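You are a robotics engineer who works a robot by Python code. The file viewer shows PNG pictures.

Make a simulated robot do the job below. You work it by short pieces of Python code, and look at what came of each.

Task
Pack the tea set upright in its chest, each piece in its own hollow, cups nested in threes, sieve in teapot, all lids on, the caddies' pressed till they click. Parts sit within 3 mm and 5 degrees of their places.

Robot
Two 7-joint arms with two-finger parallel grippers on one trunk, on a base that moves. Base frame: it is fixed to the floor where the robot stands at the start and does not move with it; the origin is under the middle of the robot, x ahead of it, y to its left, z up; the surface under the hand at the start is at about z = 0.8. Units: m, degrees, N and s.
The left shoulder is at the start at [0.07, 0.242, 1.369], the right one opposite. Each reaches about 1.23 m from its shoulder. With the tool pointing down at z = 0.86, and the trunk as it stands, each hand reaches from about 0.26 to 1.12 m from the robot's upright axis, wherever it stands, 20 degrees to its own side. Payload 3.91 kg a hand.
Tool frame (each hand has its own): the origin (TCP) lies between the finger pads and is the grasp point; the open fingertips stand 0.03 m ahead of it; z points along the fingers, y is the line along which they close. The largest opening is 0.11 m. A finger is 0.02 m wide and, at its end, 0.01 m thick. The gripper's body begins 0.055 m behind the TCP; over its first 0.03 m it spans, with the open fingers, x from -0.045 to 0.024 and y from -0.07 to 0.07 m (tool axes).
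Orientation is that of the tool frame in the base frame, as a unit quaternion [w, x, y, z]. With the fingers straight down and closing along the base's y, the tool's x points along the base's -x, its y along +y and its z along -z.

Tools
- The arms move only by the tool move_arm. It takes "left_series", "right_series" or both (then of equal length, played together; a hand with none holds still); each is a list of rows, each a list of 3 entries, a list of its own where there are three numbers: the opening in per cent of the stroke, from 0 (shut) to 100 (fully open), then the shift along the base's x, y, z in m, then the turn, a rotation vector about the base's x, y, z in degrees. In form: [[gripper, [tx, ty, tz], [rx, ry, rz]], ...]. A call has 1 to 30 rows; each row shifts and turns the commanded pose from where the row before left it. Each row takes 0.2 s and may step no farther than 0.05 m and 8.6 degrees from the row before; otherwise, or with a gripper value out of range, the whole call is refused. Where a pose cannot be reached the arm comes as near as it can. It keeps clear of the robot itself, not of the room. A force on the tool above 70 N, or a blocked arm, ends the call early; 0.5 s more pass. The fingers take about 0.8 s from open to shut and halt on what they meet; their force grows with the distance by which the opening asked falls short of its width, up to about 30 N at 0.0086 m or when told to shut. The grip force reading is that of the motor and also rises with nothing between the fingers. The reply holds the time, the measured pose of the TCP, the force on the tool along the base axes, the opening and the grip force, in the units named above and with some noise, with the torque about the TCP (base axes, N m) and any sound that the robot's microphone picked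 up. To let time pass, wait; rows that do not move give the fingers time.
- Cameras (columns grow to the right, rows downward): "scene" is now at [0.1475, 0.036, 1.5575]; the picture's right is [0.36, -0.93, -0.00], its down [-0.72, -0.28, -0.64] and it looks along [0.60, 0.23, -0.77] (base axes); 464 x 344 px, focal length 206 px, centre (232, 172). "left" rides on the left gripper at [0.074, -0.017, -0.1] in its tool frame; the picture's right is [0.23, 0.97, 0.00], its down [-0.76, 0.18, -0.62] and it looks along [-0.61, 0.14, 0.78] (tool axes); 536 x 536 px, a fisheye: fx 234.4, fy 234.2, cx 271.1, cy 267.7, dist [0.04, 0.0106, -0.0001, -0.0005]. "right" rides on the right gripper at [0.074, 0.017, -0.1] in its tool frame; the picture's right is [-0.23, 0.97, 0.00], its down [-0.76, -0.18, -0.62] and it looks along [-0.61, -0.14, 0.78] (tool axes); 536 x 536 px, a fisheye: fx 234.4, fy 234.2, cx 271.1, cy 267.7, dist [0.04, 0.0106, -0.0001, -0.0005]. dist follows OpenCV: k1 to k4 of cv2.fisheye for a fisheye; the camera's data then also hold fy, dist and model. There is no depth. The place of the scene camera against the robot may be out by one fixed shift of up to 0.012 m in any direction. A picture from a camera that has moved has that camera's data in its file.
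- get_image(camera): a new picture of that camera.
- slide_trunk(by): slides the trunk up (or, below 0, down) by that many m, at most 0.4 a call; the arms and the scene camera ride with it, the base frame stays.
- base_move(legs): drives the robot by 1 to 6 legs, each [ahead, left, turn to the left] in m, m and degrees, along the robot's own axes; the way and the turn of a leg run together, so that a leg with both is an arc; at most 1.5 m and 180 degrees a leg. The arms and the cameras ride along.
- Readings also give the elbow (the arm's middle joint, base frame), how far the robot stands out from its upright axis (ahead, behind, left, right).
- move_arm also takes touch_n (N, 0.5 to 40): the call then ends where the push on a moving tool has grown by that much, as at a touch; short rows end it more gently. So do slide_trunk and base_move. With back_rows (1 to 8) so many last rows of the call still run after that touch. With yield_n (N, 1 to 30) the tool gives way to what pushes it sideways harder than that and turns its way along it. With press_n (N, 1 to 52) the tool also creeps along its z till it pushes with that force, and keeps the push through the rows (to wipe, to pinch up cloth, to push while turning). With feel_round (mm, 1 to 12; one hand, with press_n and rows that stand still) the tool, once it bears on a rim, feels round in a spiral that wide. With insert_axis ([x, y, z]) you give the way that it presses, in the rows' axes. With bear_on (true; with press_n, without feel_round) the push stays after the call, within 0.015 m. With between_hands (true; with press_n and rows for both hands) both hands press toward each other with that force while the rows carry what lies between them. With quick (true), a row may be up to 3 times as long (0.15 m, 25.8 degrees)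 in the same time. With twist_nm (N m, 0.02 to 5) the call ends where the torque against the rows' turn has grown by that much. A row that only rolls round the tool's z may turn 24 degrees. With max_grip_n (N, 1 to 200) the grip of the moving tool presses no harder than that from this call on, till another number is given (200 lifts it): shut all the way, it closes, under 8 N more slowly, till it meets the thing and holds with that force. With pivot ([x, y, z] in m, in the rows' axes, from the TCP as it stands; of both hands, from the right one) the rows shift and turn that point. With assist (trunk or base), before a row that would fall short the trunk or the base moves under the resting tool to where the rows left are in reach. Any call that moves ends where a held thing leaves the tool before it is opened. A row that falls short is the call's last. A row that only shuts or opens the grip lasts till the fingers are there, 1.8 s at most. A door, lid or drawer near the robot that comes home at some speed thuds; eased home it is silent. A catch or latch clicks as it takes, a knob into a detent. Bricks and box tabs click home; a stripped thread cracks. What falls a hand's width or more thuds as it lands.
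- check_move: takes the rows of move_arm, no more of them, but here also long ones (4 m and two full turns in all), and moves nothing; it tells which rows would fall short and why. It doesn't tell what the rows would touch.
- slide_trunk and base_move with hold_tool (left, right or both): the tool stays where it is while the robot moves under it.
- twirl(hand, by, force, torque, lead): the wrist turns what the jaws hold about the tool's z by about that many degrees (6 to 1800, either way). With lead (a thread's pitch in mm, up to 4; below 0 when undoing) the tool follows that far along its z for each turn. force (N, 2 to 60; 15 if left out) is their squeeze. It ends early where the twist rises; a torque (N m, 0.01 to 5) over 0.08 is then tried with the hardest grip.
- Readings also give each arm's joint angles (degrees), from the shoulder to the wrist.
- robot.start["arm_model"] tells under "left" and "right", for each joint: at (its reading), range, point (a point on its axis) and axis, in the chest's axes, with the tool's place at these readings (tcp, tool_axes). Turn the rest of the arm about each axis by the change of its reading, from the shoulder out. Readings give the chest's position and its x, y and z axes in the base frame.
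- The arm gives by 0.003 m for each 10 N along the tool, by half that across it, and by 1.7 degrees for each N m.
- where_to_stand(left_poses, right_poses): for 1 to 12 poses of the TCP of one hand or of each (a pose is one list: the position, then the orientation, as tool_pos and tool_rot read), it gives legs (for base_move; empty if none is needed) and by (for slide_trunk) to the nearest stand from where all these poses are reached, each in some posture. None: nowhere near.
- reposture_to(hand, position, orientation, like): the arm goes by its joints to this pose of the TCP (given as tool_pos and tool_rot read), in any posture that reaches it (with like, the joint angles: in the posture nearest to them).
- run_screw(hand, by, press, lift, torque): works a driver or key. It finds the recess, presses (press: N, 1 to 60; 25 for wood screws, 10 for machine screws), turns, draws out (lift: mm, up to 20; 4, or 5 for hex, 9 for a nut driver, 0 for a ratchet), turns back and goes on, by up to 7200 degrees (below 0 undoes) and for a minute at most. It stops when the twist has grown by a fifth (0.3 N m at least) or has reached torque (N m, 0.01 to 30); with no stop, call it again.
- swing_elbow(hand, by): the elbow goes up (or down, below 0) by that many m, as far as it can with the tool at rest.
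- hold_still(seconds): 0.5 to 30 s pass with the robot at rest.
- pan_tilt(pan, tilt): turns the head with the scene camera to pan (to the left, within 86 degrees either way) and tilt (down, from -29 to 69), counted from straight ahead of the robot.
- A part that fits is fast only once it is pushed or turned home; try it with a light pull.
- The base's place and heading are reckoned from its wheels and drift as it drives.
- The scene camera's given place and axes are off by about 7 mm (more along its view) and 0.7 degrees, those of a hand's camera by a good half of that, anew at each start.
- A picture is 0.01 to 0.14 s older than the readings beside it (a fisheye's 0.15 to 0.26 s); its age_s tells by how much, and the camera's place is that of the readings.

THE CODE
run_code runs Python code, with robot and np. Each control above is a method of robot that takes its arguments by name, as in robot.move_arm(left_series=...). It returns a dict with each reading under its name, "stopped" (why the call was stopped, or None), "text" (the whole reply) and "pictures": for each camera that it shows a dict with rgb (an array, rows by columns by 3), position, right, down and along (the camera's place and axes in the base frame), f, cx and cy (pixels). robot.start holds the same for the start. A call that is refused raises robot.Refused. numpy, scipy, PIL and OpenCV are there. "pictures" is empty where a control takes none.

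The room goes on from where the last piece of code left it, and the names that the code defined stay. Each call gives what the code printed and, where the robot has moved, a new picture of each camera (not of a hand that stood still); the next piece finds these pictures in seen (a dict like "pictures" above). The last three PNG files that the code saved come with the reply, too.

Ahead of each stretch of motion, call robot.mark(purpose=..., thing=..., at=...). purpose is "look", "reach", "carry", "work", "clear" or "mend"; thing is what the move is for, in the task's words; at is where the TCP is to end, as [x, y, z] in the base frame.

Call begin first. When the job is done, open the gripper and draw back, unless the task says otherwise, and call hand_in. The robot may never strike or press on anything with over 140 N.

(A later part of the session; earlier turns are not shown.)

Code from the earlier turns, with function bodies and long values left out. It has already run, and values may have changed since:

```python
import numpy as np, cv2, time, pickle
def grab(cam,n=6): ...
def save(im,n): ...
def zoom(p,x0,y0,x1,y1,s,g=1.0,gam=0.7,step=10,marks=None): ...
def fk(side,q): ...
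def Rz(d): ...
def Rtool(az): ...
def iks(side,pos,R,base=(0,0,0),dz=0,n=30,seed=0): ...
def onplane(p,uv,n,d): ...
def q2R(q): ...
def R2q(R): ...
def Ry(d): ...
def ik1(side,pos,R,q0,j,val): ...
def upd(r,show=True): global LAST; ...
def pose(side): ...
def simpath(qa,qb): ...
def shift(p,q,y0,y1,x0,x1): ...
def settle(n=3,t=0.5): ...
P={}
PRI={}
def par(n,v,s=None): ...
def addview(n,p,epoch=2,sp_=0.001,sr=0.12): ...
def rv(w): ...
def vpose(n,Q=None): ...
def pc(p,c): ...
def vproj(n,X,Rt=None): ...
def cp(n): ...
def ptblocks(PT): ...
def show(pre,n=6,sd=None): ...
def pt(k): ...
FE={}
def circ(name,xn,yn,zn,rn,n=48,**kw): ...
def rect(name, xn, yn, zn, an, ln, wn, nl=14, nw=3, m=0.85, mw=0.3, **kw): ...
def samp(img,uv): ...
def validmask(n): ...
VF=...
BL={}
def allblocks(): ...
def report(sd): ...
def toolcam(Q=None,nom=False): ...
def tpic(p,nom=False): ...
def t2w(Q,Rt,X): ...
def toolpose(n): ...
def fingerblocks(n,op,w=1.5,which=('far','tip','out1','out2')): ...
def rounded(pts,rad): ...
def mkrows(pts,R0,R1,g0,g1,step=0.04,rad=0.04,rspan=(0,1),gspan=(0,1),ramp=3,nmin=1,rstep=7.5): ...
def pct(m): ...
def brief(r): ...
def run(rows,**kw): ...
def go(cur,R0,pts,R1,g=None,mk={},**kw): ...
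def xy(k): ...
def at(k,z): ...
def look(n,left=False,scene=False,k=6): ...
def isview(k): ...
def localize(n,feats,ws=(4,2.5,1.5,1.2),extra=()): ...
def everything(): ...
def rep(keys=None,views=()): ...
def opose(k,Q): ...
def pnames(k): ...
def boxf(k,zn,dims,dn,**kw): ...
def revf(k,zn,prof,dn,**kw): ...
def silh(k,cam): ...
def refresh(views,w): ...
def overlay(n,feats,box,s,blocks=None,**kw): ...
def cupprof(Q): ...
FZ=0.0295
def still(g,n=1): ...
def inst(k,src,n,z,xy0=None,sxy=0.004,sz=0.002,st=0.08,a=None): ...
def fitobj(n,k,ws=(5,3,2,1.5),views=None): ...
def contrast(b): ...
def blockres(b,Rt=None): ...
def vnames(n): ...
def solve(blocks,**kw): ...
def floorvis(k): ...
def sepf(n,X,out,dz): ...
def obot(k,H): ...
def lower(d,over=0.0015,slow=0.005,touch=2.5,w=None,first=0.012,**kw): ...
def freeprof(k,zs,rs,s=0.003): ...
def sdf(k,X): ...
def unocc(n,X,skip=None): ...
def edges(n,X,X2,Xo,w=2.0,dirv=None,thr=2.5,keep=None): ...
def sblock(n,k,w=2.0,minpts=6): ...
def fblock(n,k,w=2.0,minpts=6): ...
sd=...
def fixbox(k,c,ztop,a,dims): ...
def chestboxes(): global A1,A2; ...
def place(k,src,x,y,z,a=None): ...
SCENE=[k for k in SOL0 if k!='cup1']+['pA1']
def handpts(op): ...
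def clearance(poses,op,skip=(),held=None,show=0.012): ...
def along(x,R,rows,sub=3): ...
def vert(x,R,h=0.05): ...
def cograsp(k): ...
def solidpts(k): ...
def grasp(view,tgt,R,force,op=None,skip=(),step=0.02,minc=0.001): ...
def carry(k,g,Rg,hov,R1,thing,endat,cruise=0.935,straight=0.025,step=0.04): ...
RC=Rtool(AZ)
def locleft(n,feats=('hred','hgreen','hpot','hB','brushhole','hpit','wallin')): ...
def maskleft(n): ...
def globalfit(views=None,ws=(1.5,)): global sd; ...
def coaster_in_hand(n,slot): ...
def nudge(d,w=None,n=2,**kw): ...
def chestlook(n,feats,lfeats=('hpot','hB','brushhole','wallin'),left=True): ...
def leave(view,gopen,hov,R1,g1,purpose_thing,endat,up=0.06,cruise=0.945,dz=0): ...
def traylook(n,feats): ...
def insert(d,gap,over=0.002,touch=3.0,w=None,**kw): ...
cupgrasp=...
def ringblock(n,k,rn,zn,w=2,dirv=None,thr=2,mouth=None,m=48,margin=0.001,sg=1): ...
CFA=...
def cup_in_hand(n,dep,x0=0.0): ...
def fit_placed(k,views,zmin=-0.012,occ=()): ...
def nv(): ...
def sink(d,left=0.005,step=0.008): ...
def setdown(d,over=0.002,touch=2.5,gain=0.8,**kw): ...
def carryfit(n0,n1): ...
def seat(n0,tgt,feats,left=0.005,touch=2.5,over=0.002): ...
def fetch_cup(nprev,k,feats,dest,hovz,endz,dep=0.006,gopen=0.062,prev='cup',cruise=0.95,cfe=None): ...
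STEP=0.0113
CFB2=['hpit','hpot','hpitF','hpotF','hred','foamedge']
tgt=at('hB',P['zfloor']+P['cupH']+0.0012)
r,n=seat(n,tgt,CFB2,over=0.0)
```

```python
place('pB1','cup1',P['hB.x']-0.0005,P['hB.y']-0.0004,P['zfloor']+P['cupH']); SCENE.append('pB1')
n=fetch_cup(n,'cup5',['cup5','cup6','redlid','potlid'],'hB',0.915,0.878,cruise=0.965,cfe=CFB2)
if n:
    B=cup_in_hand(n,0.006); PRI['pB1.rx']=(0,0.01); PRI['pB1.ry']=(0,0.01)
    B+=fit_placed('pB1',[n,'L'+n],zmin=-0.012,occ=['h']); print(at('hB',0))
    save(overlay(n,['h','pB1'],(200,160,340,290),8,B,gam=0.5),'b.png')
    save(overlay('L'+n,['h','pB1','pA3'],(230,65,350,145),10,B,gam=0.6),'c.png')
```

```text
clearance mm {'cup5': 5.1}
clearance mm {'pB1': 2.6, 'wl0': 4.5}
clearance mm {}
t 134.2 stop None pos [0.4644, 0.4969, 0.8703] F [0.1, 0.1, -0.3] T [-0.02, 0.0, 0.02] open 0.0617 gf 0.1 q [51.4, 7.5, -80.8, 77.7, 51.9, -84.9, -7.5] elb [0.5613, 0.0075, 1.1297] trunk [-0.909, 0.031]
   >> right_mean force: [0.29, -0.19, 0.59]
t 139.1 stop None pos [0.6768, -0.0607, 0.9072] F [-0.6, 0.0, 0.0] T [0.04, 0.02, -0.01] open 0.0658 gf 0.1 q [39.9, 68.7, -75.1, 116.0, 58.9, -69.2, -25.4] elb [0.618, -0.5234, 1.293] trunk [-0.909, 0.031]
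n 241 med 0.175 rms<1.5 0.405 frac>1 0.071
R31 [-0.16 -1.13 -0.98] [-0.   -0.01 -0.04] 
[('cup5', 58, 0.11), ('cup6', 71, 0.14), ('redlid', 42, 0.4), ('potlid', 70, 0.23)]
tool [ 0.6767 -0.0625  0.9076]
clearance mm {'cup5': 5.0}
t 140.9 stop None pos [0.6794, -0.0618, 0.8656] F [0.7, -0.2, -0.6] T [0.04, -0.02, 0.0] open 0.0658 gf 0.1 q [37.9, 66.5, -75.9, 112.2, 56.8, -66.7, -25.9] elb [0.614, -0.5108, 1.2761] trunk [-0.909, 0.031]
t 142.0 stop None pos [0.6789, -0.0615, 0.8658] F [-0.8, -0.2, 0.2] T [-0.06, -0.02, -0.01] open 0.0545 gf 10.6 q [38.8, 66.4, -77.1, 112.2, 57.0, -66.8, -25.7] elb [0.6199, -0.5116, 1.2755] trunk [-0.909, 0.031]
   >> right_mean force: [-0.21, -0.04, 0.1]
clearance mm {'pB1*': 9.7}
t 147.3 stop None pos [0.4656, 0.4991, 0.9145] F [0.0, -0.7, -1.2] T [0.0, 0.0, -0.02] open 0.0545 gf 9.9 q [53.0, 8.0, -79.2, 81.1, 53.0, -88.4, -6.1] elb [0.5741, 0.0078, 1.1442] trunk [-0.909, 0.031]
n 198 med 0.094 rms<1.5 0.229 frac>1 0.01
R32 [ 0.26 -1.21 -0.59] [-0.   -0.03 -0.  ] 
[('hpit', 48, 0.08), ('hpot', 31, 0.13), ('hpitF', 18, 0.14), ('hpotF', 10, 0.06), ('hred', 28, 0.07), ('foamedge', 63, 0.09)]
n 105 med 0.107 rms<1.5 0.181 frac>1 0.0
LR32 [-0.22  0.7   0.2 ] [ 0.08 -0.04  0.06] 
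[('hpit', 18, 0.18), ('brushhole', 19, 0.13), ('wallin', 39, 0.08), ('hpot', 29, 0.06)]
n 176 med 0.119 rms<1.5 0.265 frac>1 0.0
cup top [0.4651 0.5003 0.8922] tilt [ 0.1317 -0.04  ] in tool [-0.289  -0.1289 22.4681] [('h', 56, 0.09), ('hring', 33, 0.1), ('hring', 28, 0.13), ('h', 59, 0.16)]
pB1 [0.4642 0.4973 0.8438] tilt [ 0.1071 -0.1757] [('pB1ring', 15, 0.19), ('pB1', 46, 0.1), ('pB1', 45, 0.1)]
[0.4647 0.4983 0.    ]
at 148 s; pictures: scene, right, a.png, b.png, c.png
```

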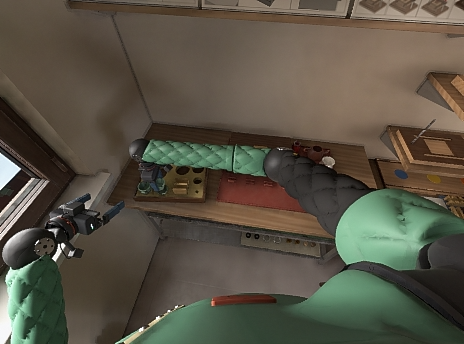

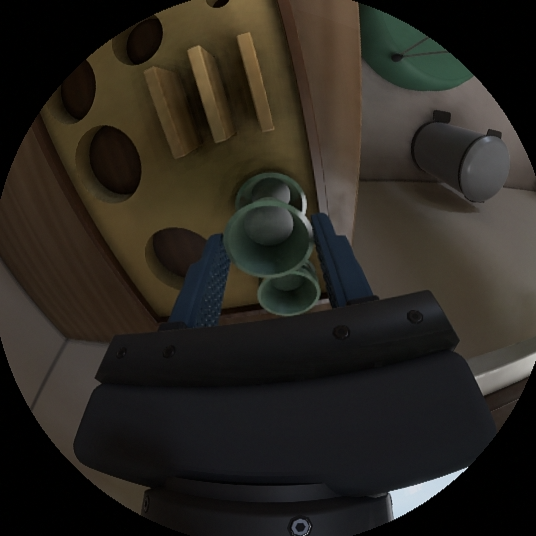

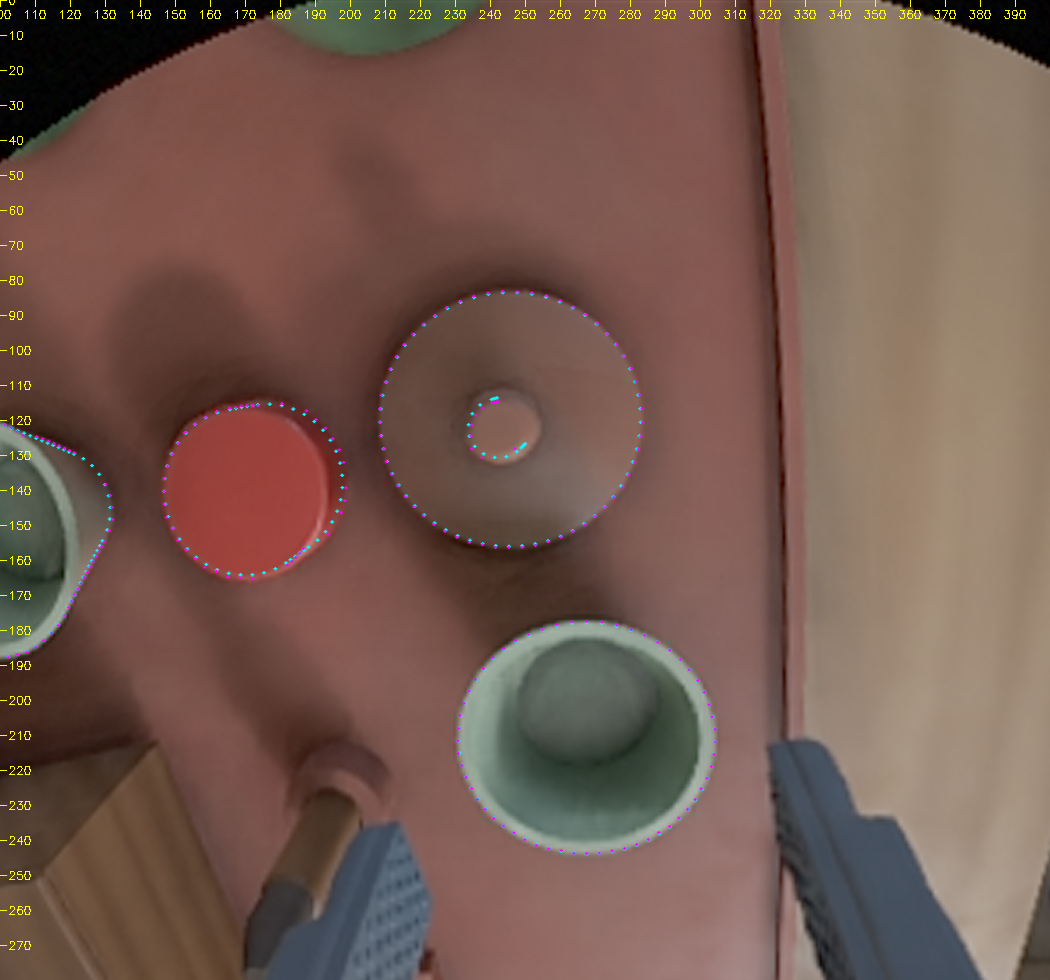

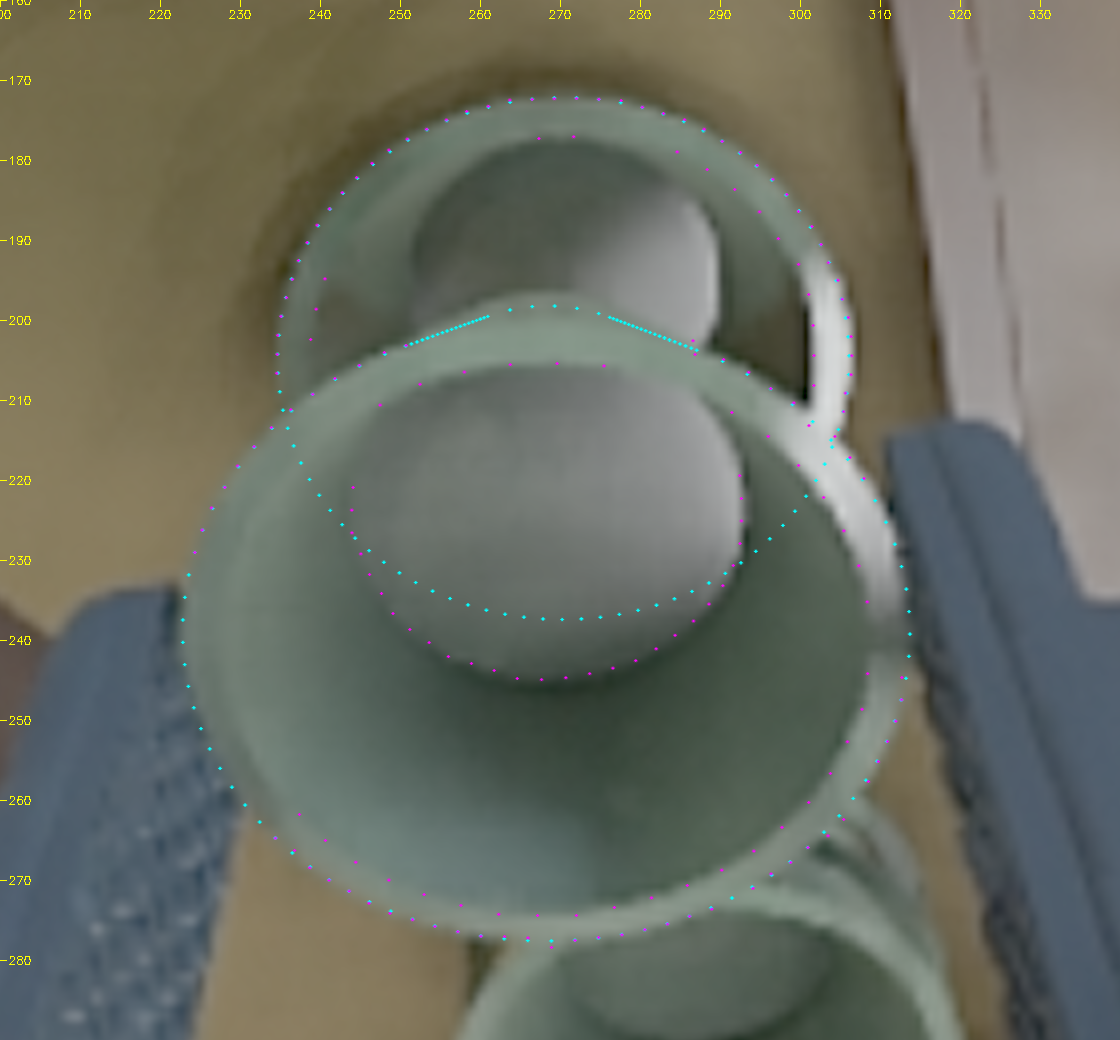

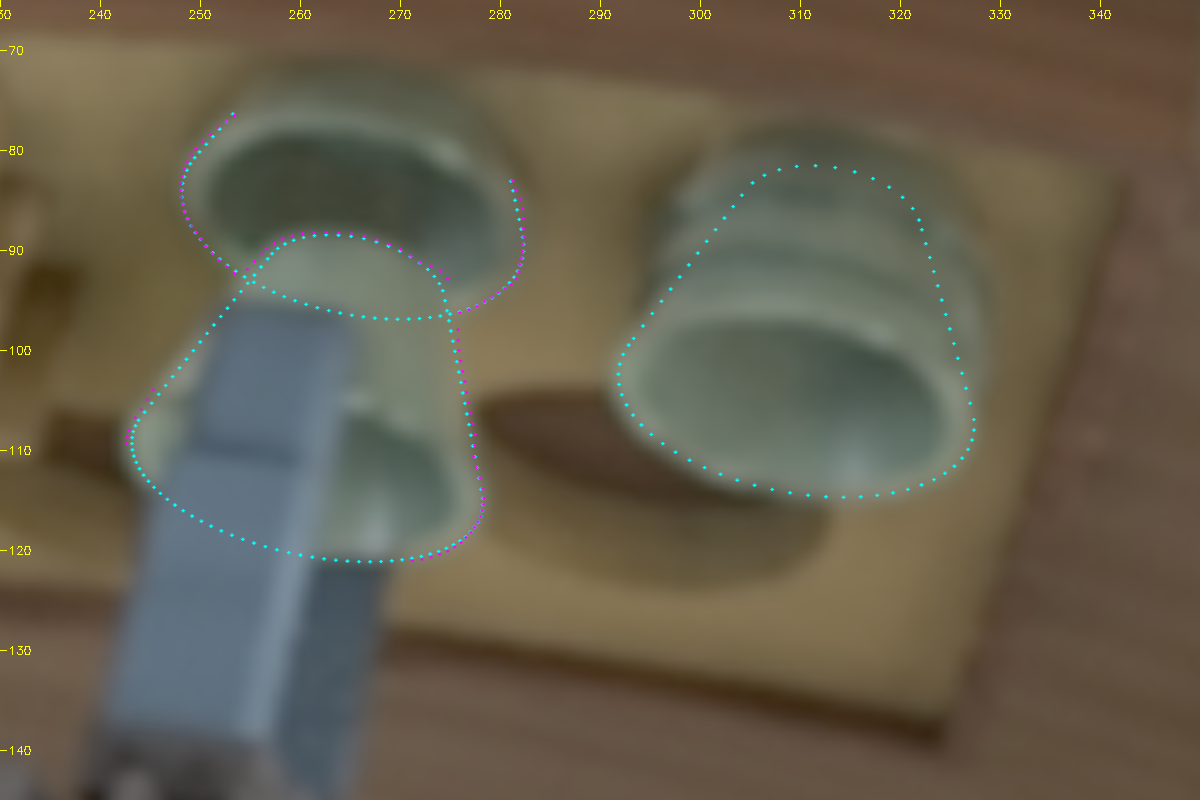

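```python
tgt=np.r_[(xy('pB1')+xy('hB'))/2,P['zfloor']+P['cupH']+STEP]
r,n=seat(n,tgt,CFB2)
if r and r['down']>0.002:
    place('pB2','cup1',*tgt); SCENE.append('pB2')
    n=fetch_cup(n,'cup6',['cup6','sieve','greenlid','potlid','pitcher'],'hB',0.925,0.889,cruise=0.975,cfe=CFB2)
    if n:
        B=cup_in_hand(n,0.006); PRI['pB2.rx']=(0,0.01); PRI['pB2.ry']=(0,0.01)
        B+=fit_placed('pB2',[n,'L'+n],zmin=-0.005,occ=['h']); print(at('hB',0))
        save(overlay(n,['h','pB2'],(200,160,340,290),8,B,gam=0.5),'b.png')
        save(overlay('L'+n,['h','pB2','pA3'],(230,65,350,145),10,B,gam=0.6),'c.png')
```

```text
to go [ -0.7359  -2.5392 -36.1503]
t 148.9 stop None pos [0.4645, 0.4976, 0.8827] F [0.5, 0.1, 0.2] T [0.0, -0.02, 0.02] open 0.0545 gf 9.9 q [52.0, 7.7, -80.6, 78.8, 52.3, -85.8, -6.7] elb [0.567, 0.0061, 1.1369] trunk [-0.909, 0.031]
n 156 med 0.08 rms<1.5 0.169 frac>1 0.006
R33 [-0.79 -0.78 -0.26] [ 0.01 -0.01  0.02] 
[('hpit', 49, 0.1), ('hpot', 31, 0.1), ('hpitF', 18, 0.14), ('hpotF', 10, 0.15), ('hred', 14, 0.03), ('foamedge', 34, 0.05)]
rest [ 0.0867  0.0073 -4.3898]
t 151.0 stop stopped in row 4 (right hand): the force on the tool changed by as much as was asked; the commanded pose now lies on the row's line, as far along as the tool got pos [0.4649, 0.4967, 0.8768] F [0.8, 0.0, -0.6] T [0.04, -0.02, -0.03] open 0.0545 gf 10.0 q [51.7, 7.7, -80.6, 78.5, 52.1, -85.4, -6.9] elb [0.5667, 0.004, 1.1365] trunk [-0.91, 0.03]
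   >> stopped in row 4 (right hand): the force on the tool changed by as much as was asked; the commanded pose now lies on the row's line, as far along as the tool got
went down 6.4 of 4.4
n 156 med 0.101 rms<1.5 0.193 frac>1 0.006
R34 [ 0.65 -0.32  0.89] [ 0.07 -0.02 -0.03] 
[('hpit', 52, 0.12), ('hpot', 29, 0.1), ('hpitF', 18, 0.13), ('hpotF', 10, 0.1), ('hred', 12, 0.07), ('foamedge', 35, 0.06)]
off at the end [ 0.0441 -0.7702 -0.9867] [-0.7, 0.8, -0.2]
clearance mm {'cup6': 5.1}
clearance mm {'pB1': 6.7, 'pB2': 2.9, 'wl0': 11.8}
clearance mm {}
t 152.6 stop None pos [0.4654, 0.4972, 0.8768] F [0.1, 0.8, -1.0] T [-0.01, 0.02, -0.02] open 0.0615 gf 0.1 q [51.8, 7.6, -80.6, 78.2, 52.2, -85.6, -7.0] elb [0.5658, 0.0071, 1.1349] trunk [-0.91, 0.03]
   >> right_mean force: [0.05, -0.14, 0.0]
t 158.0 stop None pos [0.8199, -0.0975, 0.9077] F [0.0, -0.1, 0.6] T [-0.02, 0.02, 0.0] open 0.0658 gf 0.1 q [43.1, 68.7, -71.9, 100.6, 68.1, -67.8, -42.4] elb [0.6262, -0.5151, 1.3033] trunk [-0.91, 0.03]
n 353 med 0.235 rms<1.5 0.393 frac>1 0.023
R35 [ 1.03 -2.31  0.01] [0.15 0.04 0.04] 
[('cup6', 58, 0.19), ('sieve', 62, 0.23), ('greenlid', 68, 0.23), ('potlid', 74, 0.27), ('pitcher', 91, 0.29)]
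tool [ 0.8202 -0.0991  0.9079]
clearance mm {'cup6': 5.0}
t 159.8 stop None pos [0.8217, -0.0948, 0.8672] F [-1.5, 0.4, 0.0] T [-0.01, -0.01, -0.02] open 0.0658 gf 0.0 q [41.2, 66.3, -72.5, 97.2, 66.4, -65.0, -42.8] elb [0.6279, -0.5031, 1.2832] trunk [-0.91, 0.03]
t 160.9 stop None pos [0.8221, -0.0945, 0.8674] F [-0.4, 0.0, 1.8] T [0.03, -0.01, -0.01] open 0.0551 gf 11.3 q [41.2, 66.3, -72.4, 97.0, 66.7, -65.1, -43.1] elb [0.6279, -0.5031, 1.2832] trunk [-0.91, 0.03]
   >> right_mean force: [-0.16, -0.01, 0.83]
clearance mm {'pB2*': 8.4}
t 166.8 stop None pos [0.4627, 0.5007, 0.9244] F [0.0, 0.5, -1.1] T [0.01, 0.03, 0.01] open 0.0551 gf 10.9 q [53.2, 8.0, -78.8, 81.8, 52.7, -89.0, -5.6] elb [0.5761, 0.0111, 1.1468] trunk [-0.91, 0.03]
n 208 med 0.085 rms<1.5 0.205 frac>1 0.005
R36 [ 0.22 -0.29 -0.56] [ 0.11  0.06 -0.03] 
[('hpit', 47, 0.08), ('hpot', 31, 0.14), ('hpitF', 18, 0.08), ('hpotF', 10, 0.11), ('hred', 29, 0.1), ('foamedge', 73, 0.07)]
n 110 med 0.121 rms<1.5 0.187 frac>1 0.0
LR36 [-0.21  0.61  0.2 ] [ 0.08 -0.05  0.06] 
[('hpit', 19, 0.11), ('brushhole', 19, 0.15), ('wallin', 38, 0.11), ('hpot', 34, 0.12)]
n 192 med 0.115 rms<1.5 0.243 frac>1 0.0
cup top [0.4654 0.4993 0.8993] tilt [0.2056 0.152 ] in tool [ 2.2499 -0.0903 23.5833] [('h', 61, 0.08), ('hring', 34, 0.11), ('hring', 27, 0.09), ('h', 70, 0.16)]
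pB2 [0.4647 0.4967 0.856 ] tilt [ 0.2992 -0.2627] [('pB2ring', 12, 0.19), ('pB2', 42, 0.13), ('pB2', 36, 0.18)]
[0.4647 0.4983 0.    ]
at 167 s; pictures: scene, right, a.png, b.png, c.png
```

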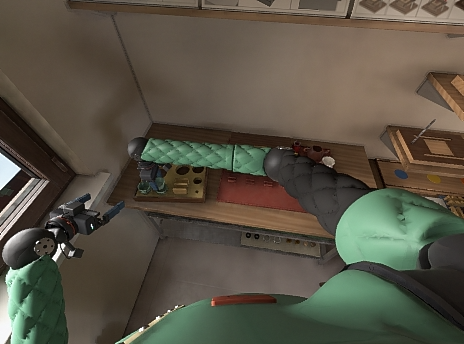

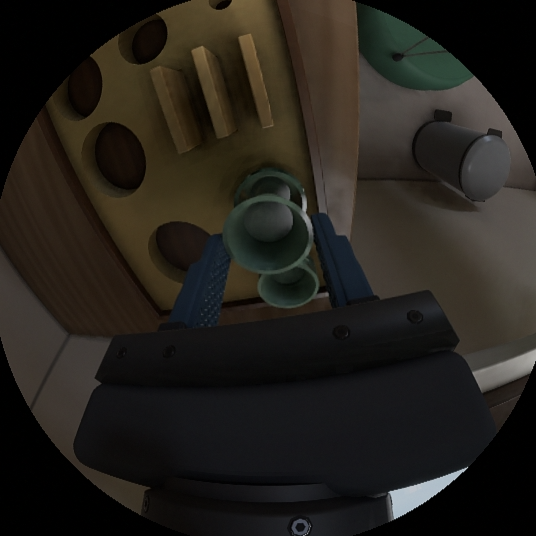

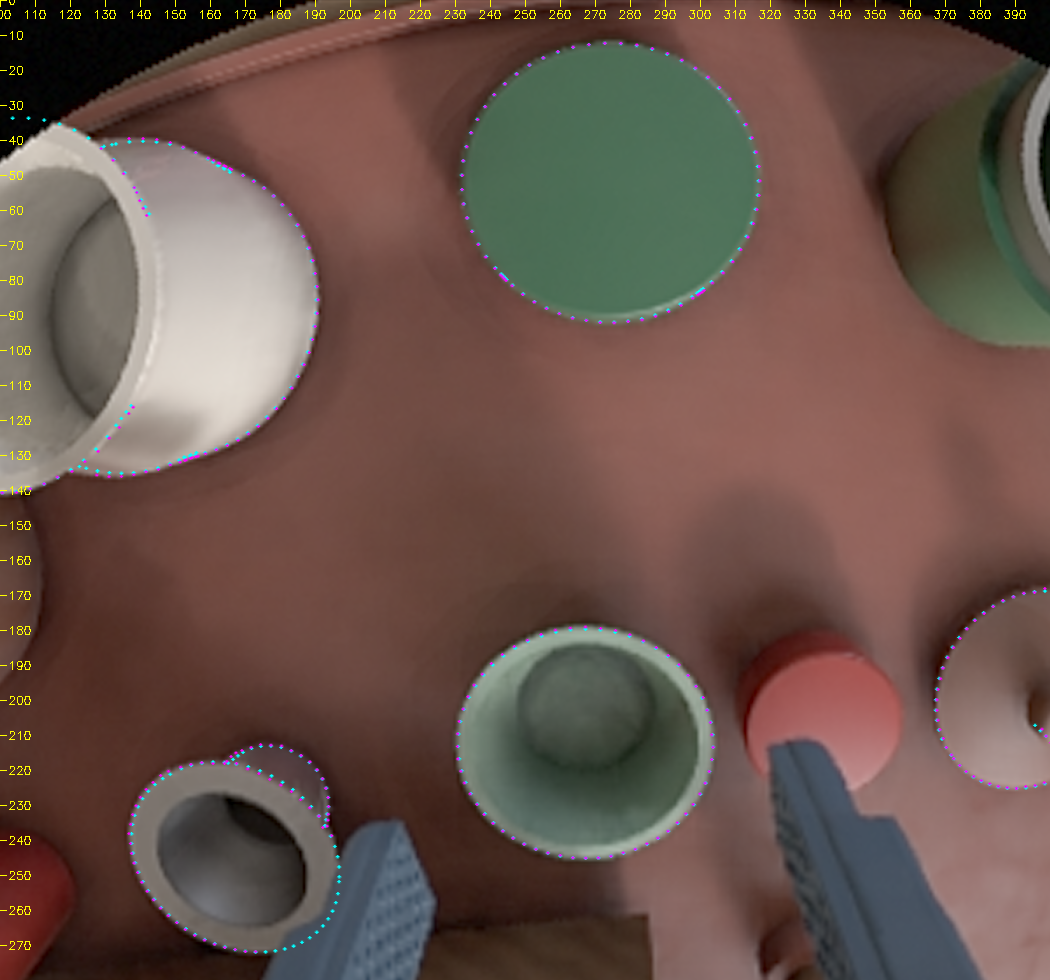

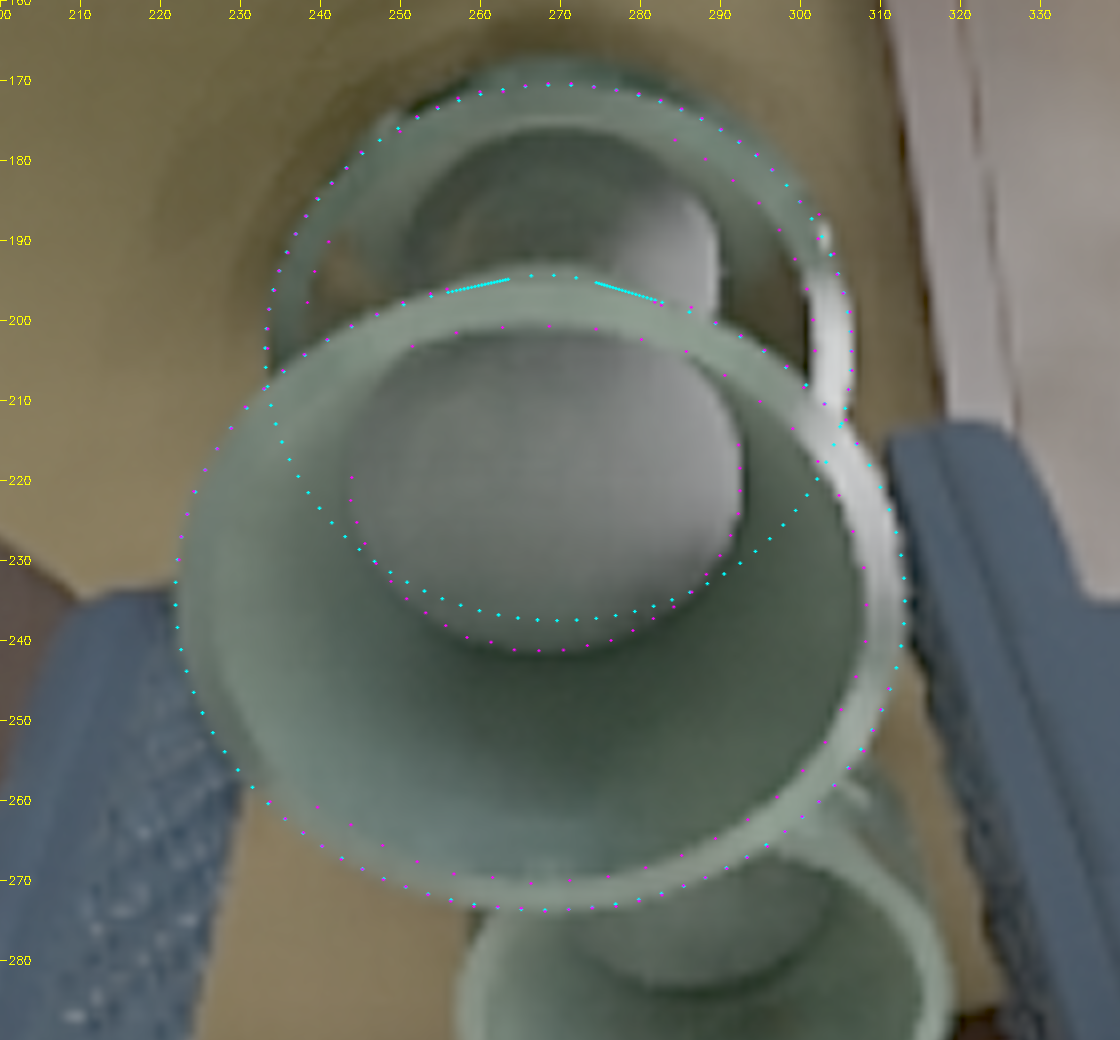

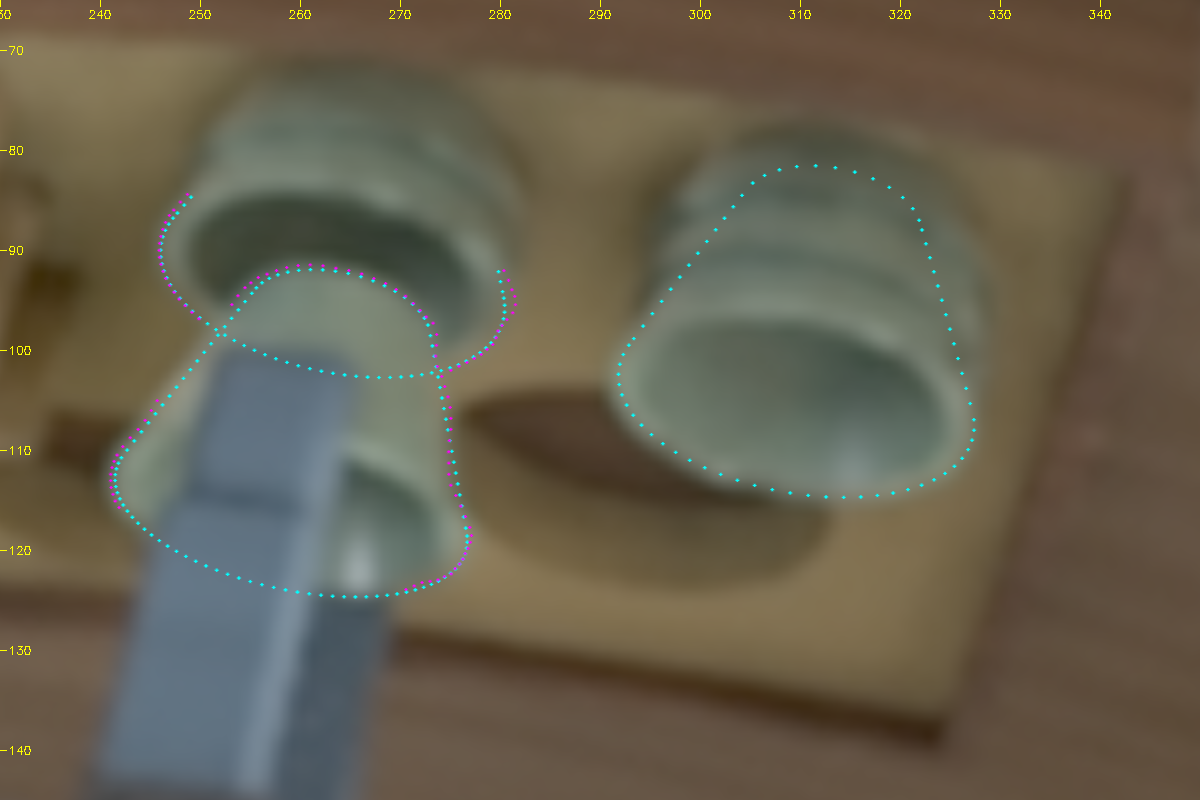

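```python
tgt=np.r_[xy('pB2')*0.4+xy('hB')*0.6,P['zfloor']+P['cupH']+2*STEP]
r,n=seat(n,tgt,CFB2); NB3=n
place('pB3','cup1',*tgt); SCENE.append('pB3')
FE['redlid']['dirv']=None; FE['redlid']['thr']=2.5; P['redlid.r']=0.020; P['plK']=0.0072
FE['greencad']['thr']=2.5
VF['R35']=['cup6','sieve','greenlid','potlid','pitcher','redlid','greencad','lid']; VF['R31']=['cup5','cup6','redlid','potlid','lid']; VF['R27']+=['redlid','potlid','lid']; VF['R15']+=['redlid','lid','cup6']; VF['R12']+=['han','lid']
t0=time.time(); globalfit(['R35','R31','R27','R15','R12','R0','R2','R3','R4'],(2,1.5,1.2)); print(time.time()-t0)
rep([k.split('.')[0] for k in sd if k.startswith(('lid','han','red','green','pit','pot','tea','siv','sie','pl','br','zc','ztr','zf','h','f.','ch','ach'))])
save(overlay('R35',VF['R35'],(60,0,460,290),3.2,BL['R35'],gam=0.6),'a.png')
```

```text
to go [ -0.7021  -1.6379 -32.0175]
t 168.6 stop None pos [0.4636, 0.4995, 0.8959] F [-0.3, 0.2, -0.9] T [0.01, -0.04, 0.01] open 0.0551 gf 10.9 q [51.9, 7.7, -79.5, 79.9, 51.6, -87.2, -6.4] elb [0.568, 0.0062, 1.1388] trunk [-0.91, 0.03]
n 178 med 0.096 rms<1.5 0.227 frac>1 0.011
R37 [ 0.44 -0.91 -0.71] [-0.02  0.01  0.02] 
[('hpit', 51, 0.1), ('hpot', 31, 0.11), ('hpitF', 18, 0.09), ('hpotF', 10, 0.13), ('hred', 20, 0.07), ('foamedge', 48, 0.07)]
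rest [ 0.0399  0.4068 -4.7748]
t 170.8 stop stopped in row 4 (right hand): the force on the tool changed by as much as was asked; the commanded pose now lies on the row's line, as far along as the tool got pos [0.4644, 0.4989, 0.891] F [0.4, -1.2, 0.0] T [0.0, -0.01, -0.01] open 0.0551 gf 10.8 q [52.3, 7.7, -80.3, 79.4, 52.0, -86.3, -6.3] elb [0.5686, 0.0103, 1.1401] trunk [-0.91, 0.03]
   >> stopped in row 4 (right hand): the force on the tool changed by as much as was asked; the commanded pose now lies on the row's line, as far along as the tool got
went down 4.9 of 4.8
n 167 med 0.093 rms<1.5 0.236 frac>1 0.03
R38 [ 0.59  0.13 -1.42] [ 0.01  0.01 -0.03] 
[('hpit', 50, 0.1), ('hpot', 31, 0.11), ('hpitF', 18, 0.16), ('hpotF', 10, 0.05), ('hred', 18, 0.06), ('foamedge', 40, 0.06)]
off at the end [ 0.568   0.0512 -0.0495] [-0.5, -0.8, -0.5]
n 16697 med 0.103 rms<1.5 0.286 frac>1 0.031
n 16643 med 0.101 rms<1.5 0.277 frac>1 0.021
n 16541 med 0.1 rms<1.5 0.261 frac>1 0.013
13.729274272918701
mright [ 1.02 -1.86  0.33] [-0.07  0.28 -0.11] ('+-', array([0.11, 0.48, 0.58, 0.03, 0.03, 0.03]))
{'zcup': (843.62, 0.71), 'bright': (136.46, 24.89), 'redlid.x': (761.91, 0.4), 'redlid.y': (-103.82, 0.44), 'redlid.z': (822.82, 0.75), 'redlid.r': (20.03, 0.06), 'redlidH': (14.78, 0.45), 'greenlid.x': (835.04, 0.48), 'greenlid.y': (-214.53, 0.52), 'greenlid.z': (822.98, 0.81), 'greenlid.r': (28.96, 0.07), 'greenlidH': (14.57, 0.53), 'sieve.x': (903.45, 0.45), 'sieve.y': (-53.68, 0.47), 'sieve.z': (843.6, 0.76), 'sivr0': (16.28, 0.3), 'sivr1': (21.63, 0.84), 'sivr2': (27.08, 0.16), 'sivr3': (28.59, 0.09), 'sivH': (34.97, 0.69), 'pitcher.x': (928.95, 0.51), 'pitcher.y': (-181.36, 0.53), 'pitcher.z': (877.65, 0.73), 'pitr0': (34.64, 0.11), 'pitr1': (34.51, 0.15), 'pitr2': (34.89, 0.1), 'pitr3':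 (31.07, 0.31), 'pitr4': (26.06, 0.27), 'pitr5': (30.91, 0.07), 'pitH': (67.61, 0.29), 'greencad.x': (749.68, 0.46), 'greencad.y': (-232.8, 0.51), 'greencad.z': (869.18, 0.78), 'greencad.r': (25.97, 0.07), 'greencad.rb': (27.65, 0.09), 'greencad.hn': (21.84, 1.54), 'zcadtopgreencad': (867.41, 0.43), 'zco': (867.32, 0.72), 'lid.x': (855.62, 0.35), 'lid.y': (154.61, 0.39), 'lid.z': (880.33, 0.72), 'lid.a': (106.71, 0.04), 'lidL': (325.26, 0.29), 'lidW': (231.19, 0.29), 'lidH': (65.1, 0.15), 'han.x': (855.39, 0.35), 'han.y': (154.41, 0.41), 'han.z': (902.15, 0.73), 'han.a': (106.75, 0.2), 'hanL': (67.88, 0.27), 'hanW': (14.61, 0.25), 'hanH': (19.37, 0.23), 'redcad.x': (998.18, 0.54), 'redcad.y': (-11.16, 0.49), 'redcad.z': (871.12, 0.84), 'redcad.r': (16.69, 0.22), 'redcad.rb': (20.1, 0.15), 'redcad.hn': (11.57, 0.92), 'zcadtopredcad': (865.88, 0.56), 'teapot.x': (1004.56, 0.55), 'teapot.y': (-118.38, 0.53), 'teapot.z': (865.69, 0.76), 'potr0': (25.46, 1.05), 'potr1': (37.46, 0.36), 'potr2': (40.15, 0.2), 'potr3': (39.04, 0.21), 'potr4': (33.57, 0.26), 'potr5': (24.19, 0.73), 'potH': (64.32, 0.89), 'potmouth': (23.82, 0.12), 'potlid.x': (704.96, 0.39), 'potlid.y': (-124.3, 0.44), 'potlid.z': (833.3, 0.82), 'plR': (28.31, 0.05), 'plH': (16.55, 0.41), 'plK': (7.21, 0.08), 'plKH': (13.0, 3.0), 'brush.x': (738.91, 0.38), 'brush.y': (-21.87, 0.45), 'brush.z': (889.25, 0.79), 'brush.rx': (-19.45, 12.93), 'brush.ry': (-16.02, 4.63), 'brR': (6.58, 0.08), 'hred.x': (582.63, 0.23), 'hred.y': (376.24, 0.32), 'zfoam': (829.38, 0.74), 'hred.r': (21.25, 0.03), 'hgreen.x': (648.54, 0.27), 'hgreen.y': (410.3, 0.34), 'hgreen.r': (30.21, 0.05), 'hpit.x': (612.99, 0.25), 'hpit.y': (479.94, 0.35), 'hpit.r': (36.23, 0.05), 'hpot.x': (543.43, 0.24), 'hpot.y': (576.56, 0.4), 'hpot.r': (41.26, 0.06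), 'hB.x': (464.49, 0.22), 'hB.y': (498.12, 0.36), 'hB.r': (24.44, 0.04), 'hA.x': (435.98, 0.27), 'hA.y': (566.48, 0.41), 'hA.r': (24.39, 0.08), 'brushhole.x': (525.37, 0.22), 'brushhole.y': (346.93, 0.33), 'brushhole.r': (8.31, 0.04), 'achest': (112.66, 0.04), 'zfloor': (807.82, 0.75), 'ch.x': (543.75, 0.22), 'ch.y': (490.07, 0.36), 'chLi': (309.53, 0.38), 'chWi': (215.92, 0.26), 'f.hw': (9.27, 0.28), 'f.d': (0.51, 0.09), 'f.z': (29.85, 0.7), 'f.hwo': (9.53, 0.33), 'f.t1': (10.48, 0.2), 'f.hw2': (10.09, 0.29), 'f.t2': (14.67, 0.11)}
at 171 s; pictures: scene, right, a.png
```

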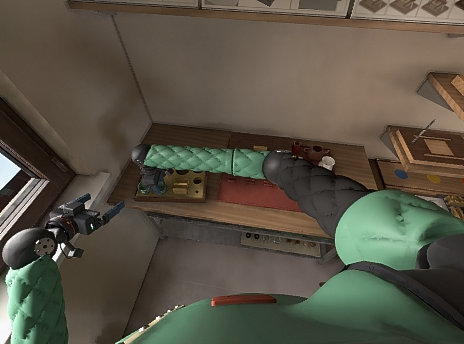

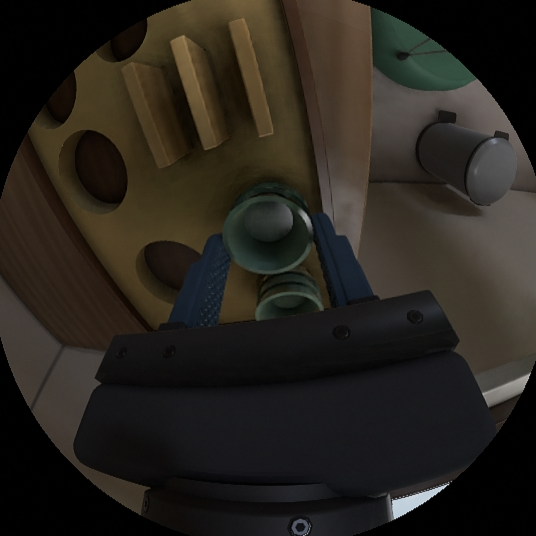

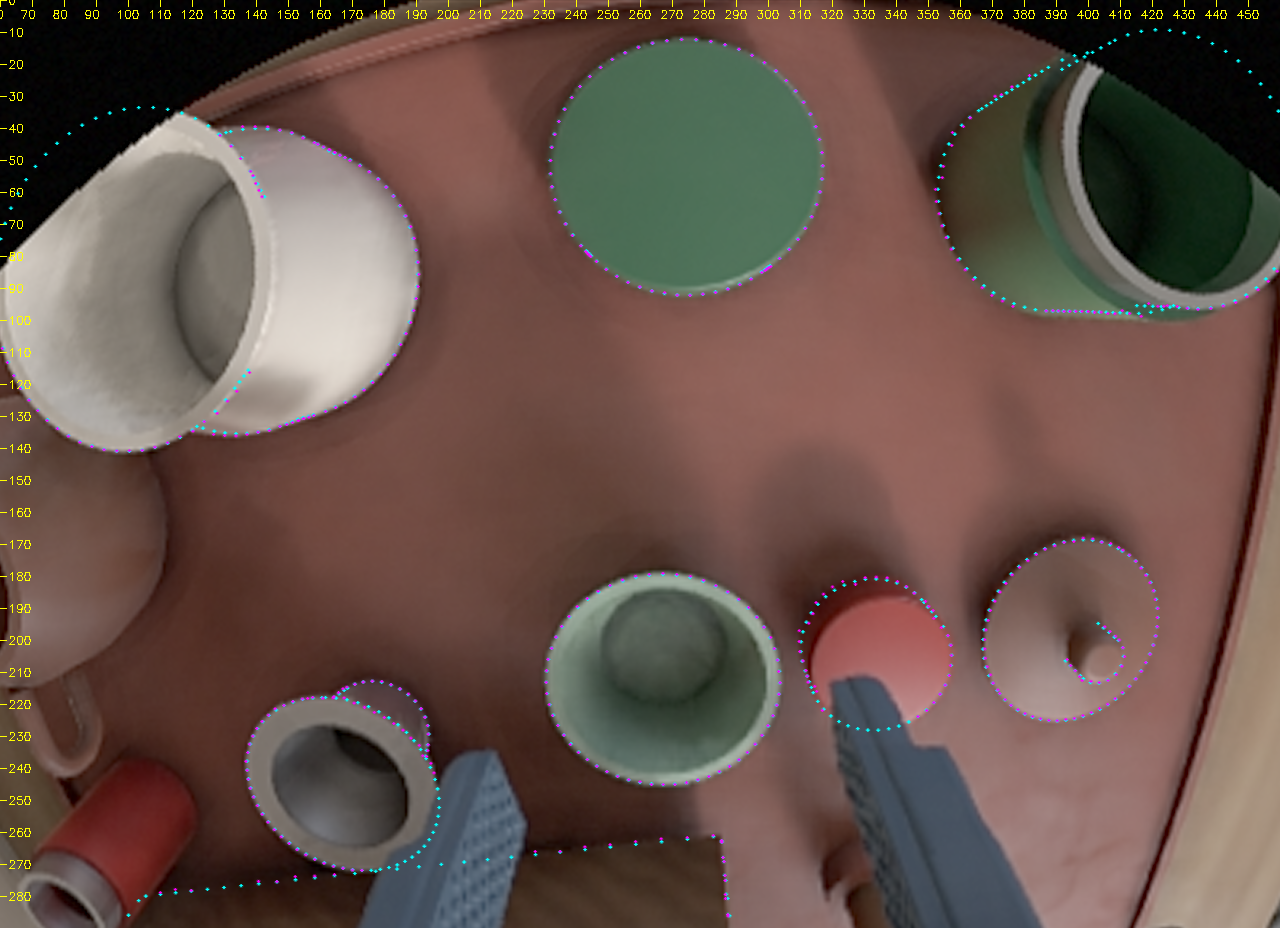

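```python
FZ=0.0297; DEP=P['zfoam']-P['zfloor']; AZ=np.degrees(P['achest']); RC=Rtool(AZ)
g=at('pitcher',P['pitcher.z']+FZ-0.012); clearance(vert(g,RC),0.073)
r=leave(NB3,0.062,g+[0,0,0.04],RC,0.073,('cup','pitcher'),g,cruise=0.96)
n=nv(); traylook(n,['pitcher','teapot','mouth','sieve','greenlid','redlid','redcad'])
save(overlay(n,VF[n],(60,0,460,300),3.2,BL[n],gam=0.6),'a.png')
```

```text
clearance mm {'pitcher': 5.6}
clearance mm {'pB2': 7.9, 'pB3': 2.9}
clearance mm {}
t 171.9 stop None pos [0.4651, 0.4996, 0.8918] F [-0.4, -0.6, 1.0] T [0.0, 0.02, -0.03] open 0.062 gf 0.1 q [52.3, 7.8, -80.3, 79.5, 52.1, -86.4, -6.3] elb [0.5685, 0.0067, 1.1356] trunk [-0.91, 0.03]
   >> right_mean force: [0.21, -0.21, -0.15]
t 177.6 stop None pos [0.9283, -0.1826, 0.9351] F [0.1, -0.5, -0.1] T [0.01, -0.04, -0.01] open 0.073 gf 0.1 q [44.5, 71.4, -68.6, 88.7, 76.0, -67.8, -58.5] elb [0.6248, -0.5343, 1.3297] trunk [-0.91, 0.03]
n 352 med 0.157 rms<1.5 0.34 frac>1 0.014
R39 [-0.8   0.34 -1.07] [ 0.03 -0.01  0.02] 
[('pitcher', 121, 0.12), ('teapot', 70, 0.19), ('mouth', 25, 0.1), ('sieve', 42, 0.3), ('greenlid', 64, 0.12), ('redlid', 21, 0.43), ('redcad', 9, 0.24)]
tool [ 0.9271 -0.1822  0.9353]
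at 178 s; pictures: scene, right, a.png
```

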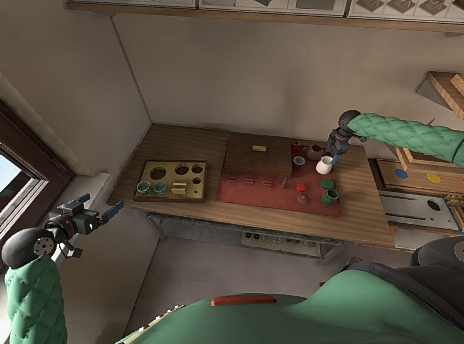

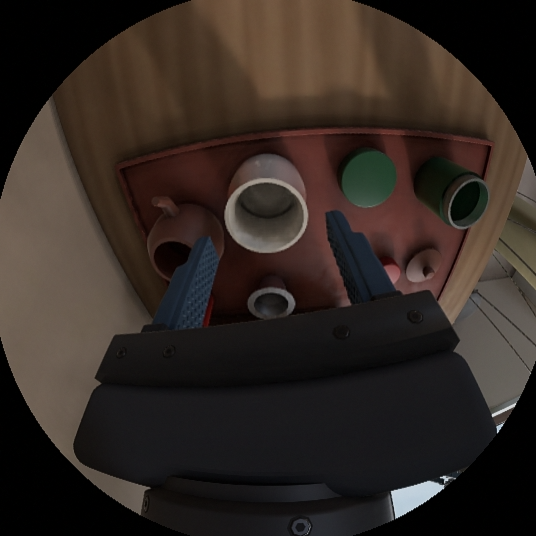

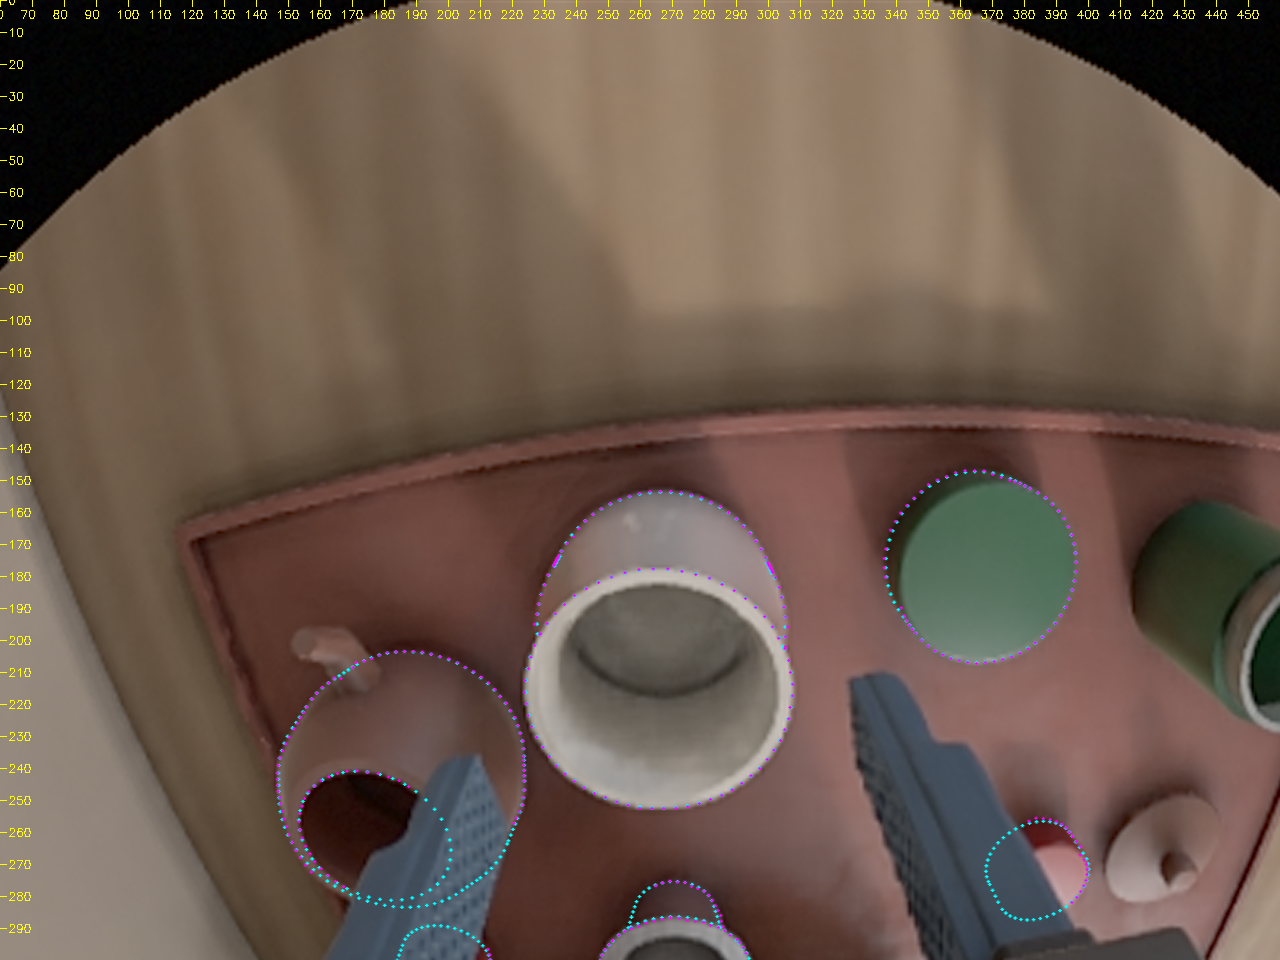

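```python
VF[n]+=['greencad','potlid']; globalfit([n],(1.5,1.2))
g=at('pitcher',P['pitcher.z']+FZ-0.012); PITH=P['pitcher.z']-P['ztray']; print(PITH,P['pitH'],P['ztray'],P['zcup']-P['cupH'])
r=grasp(n,g,RC,18)
if r and 0.057<r['right_opening']<0.066:
    r=carry('pitcher',g,RC,at('hpit',0.932),RC,'pitcher',at('hpit',0.897),cruise=1.0,straight=0.06)
    if r:
        CFP=['hred','hgreen','hredF','hgreenF','brushhole','hpot','foamedge']
        n=nv(); chestlook(n,CFP,('hpot','brushhole','wallin'))
        x,R=toolpose(n); inst('h','pitcher',n,x[2]-FZ+0.012,sxy=0.002,sz=0.001,st=0.03); FE['h']['dirv']=(-0.5,-0.6,-1); FE['h']['thr']=4
        B=fitobj(n,'h',ws=(4,2.5,1.5,1.2),views=[n,'L'+n])
        save(overlay(n,['h','hpit'],(190,130,350,300),6.5,B,gam=0.5),'b.png')
        save(overlay('L'+n,['h','hpit'],(190,85,290,175),11,B,gam=0.6),'c.png')
```

```text
n 17072 med 0.102 rms<1.5 0.267 frac>1 0.014
n 17065 med 0.102 rms<1.5 0.265 frac>1 0.014
0.07165196678559349 0.06774140448756368 0.8060525047945613 0.8069068443491508
clearance mm {'pitcher': 5.6}
t 179.4 stop None pos [0.9306, -0.1817, 0.8955] F [0.1, 0.0, -0.6] T [-0.02, 0.01, 0.02] open 0.073 gf 0.2 q [43.8, 69.3, -70.6, 85.5, 75.4, -64.4, -59.2] elb [0.6262, -0.5183, 1.3106] trunk [-0.91, 0.03]
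t 180.3 stop None pos [0.931, -0.1814, 0.8953] F [0.6, -1.0, 0.5] T [-0.05, 0.0, -0.01] open 0.0611 gf 16.8 q [43.8, 69.2, -70.6, 85.3, 75.6, -64.6, -59.4] elb [0.6292, -0.5162, 1.3141] trunk [-0.91, 0.03]
   >> right_mean force: [0.01, -0.54, 0.2]
clearance mm {}
t 186.4 stop None pos [0.6155, 0.4797, 0.9313] F [0.4, -0.1, -0.6] T [-0.01, 0.03, -0.02] open 0.0606 gf 16.1 q [57.2, 13.5, -76.3, 74.5, 57.7, -85.8, -17.8] elb [0.6187, -0.0239, 1.1811] trunk [-0.91, 0.03]
n 188 med 0.088 rms<1.5 0.165 frac>1 0.0
R40 [ 0.33 -0.37 -0.78] [-0.01  0.01 -0.01] 
[('hred', 47, 0.06), ('hgreen', 30, 0.13), ('hredF', 16, 0.04), ('hgreenF', 20, 0.1), ('brushhole', 19, 0.08), ('foamedge', 56, 0.1)]
n 89 med 0.079 rms<1.5 0.158 frac>1 0.0
LR40 [ 0.    0.04 -0.01] [-0.02 -0.    0.01] 
[('hpot', 33, 0.08), ('brushhole', 19, 0.12), ('wallin', 37, 0.06)]
n 173 med 0.141 rms<1.5 0.316 frac>1 0.012
h top [0.6148 0.4808 0.9144] tilt [-0.6198 -0.0432] in tool [-0.1244 -0.1077 17.8486] sd {'h.x': 0.12, 'h.y': 0.2, 'h.z': 0.15, 'h.a': 30.0, 'h.rx': 3.68, 'h.ry': 2.65}
at 187 s; pictures: scene, right, b.png, c.png
```

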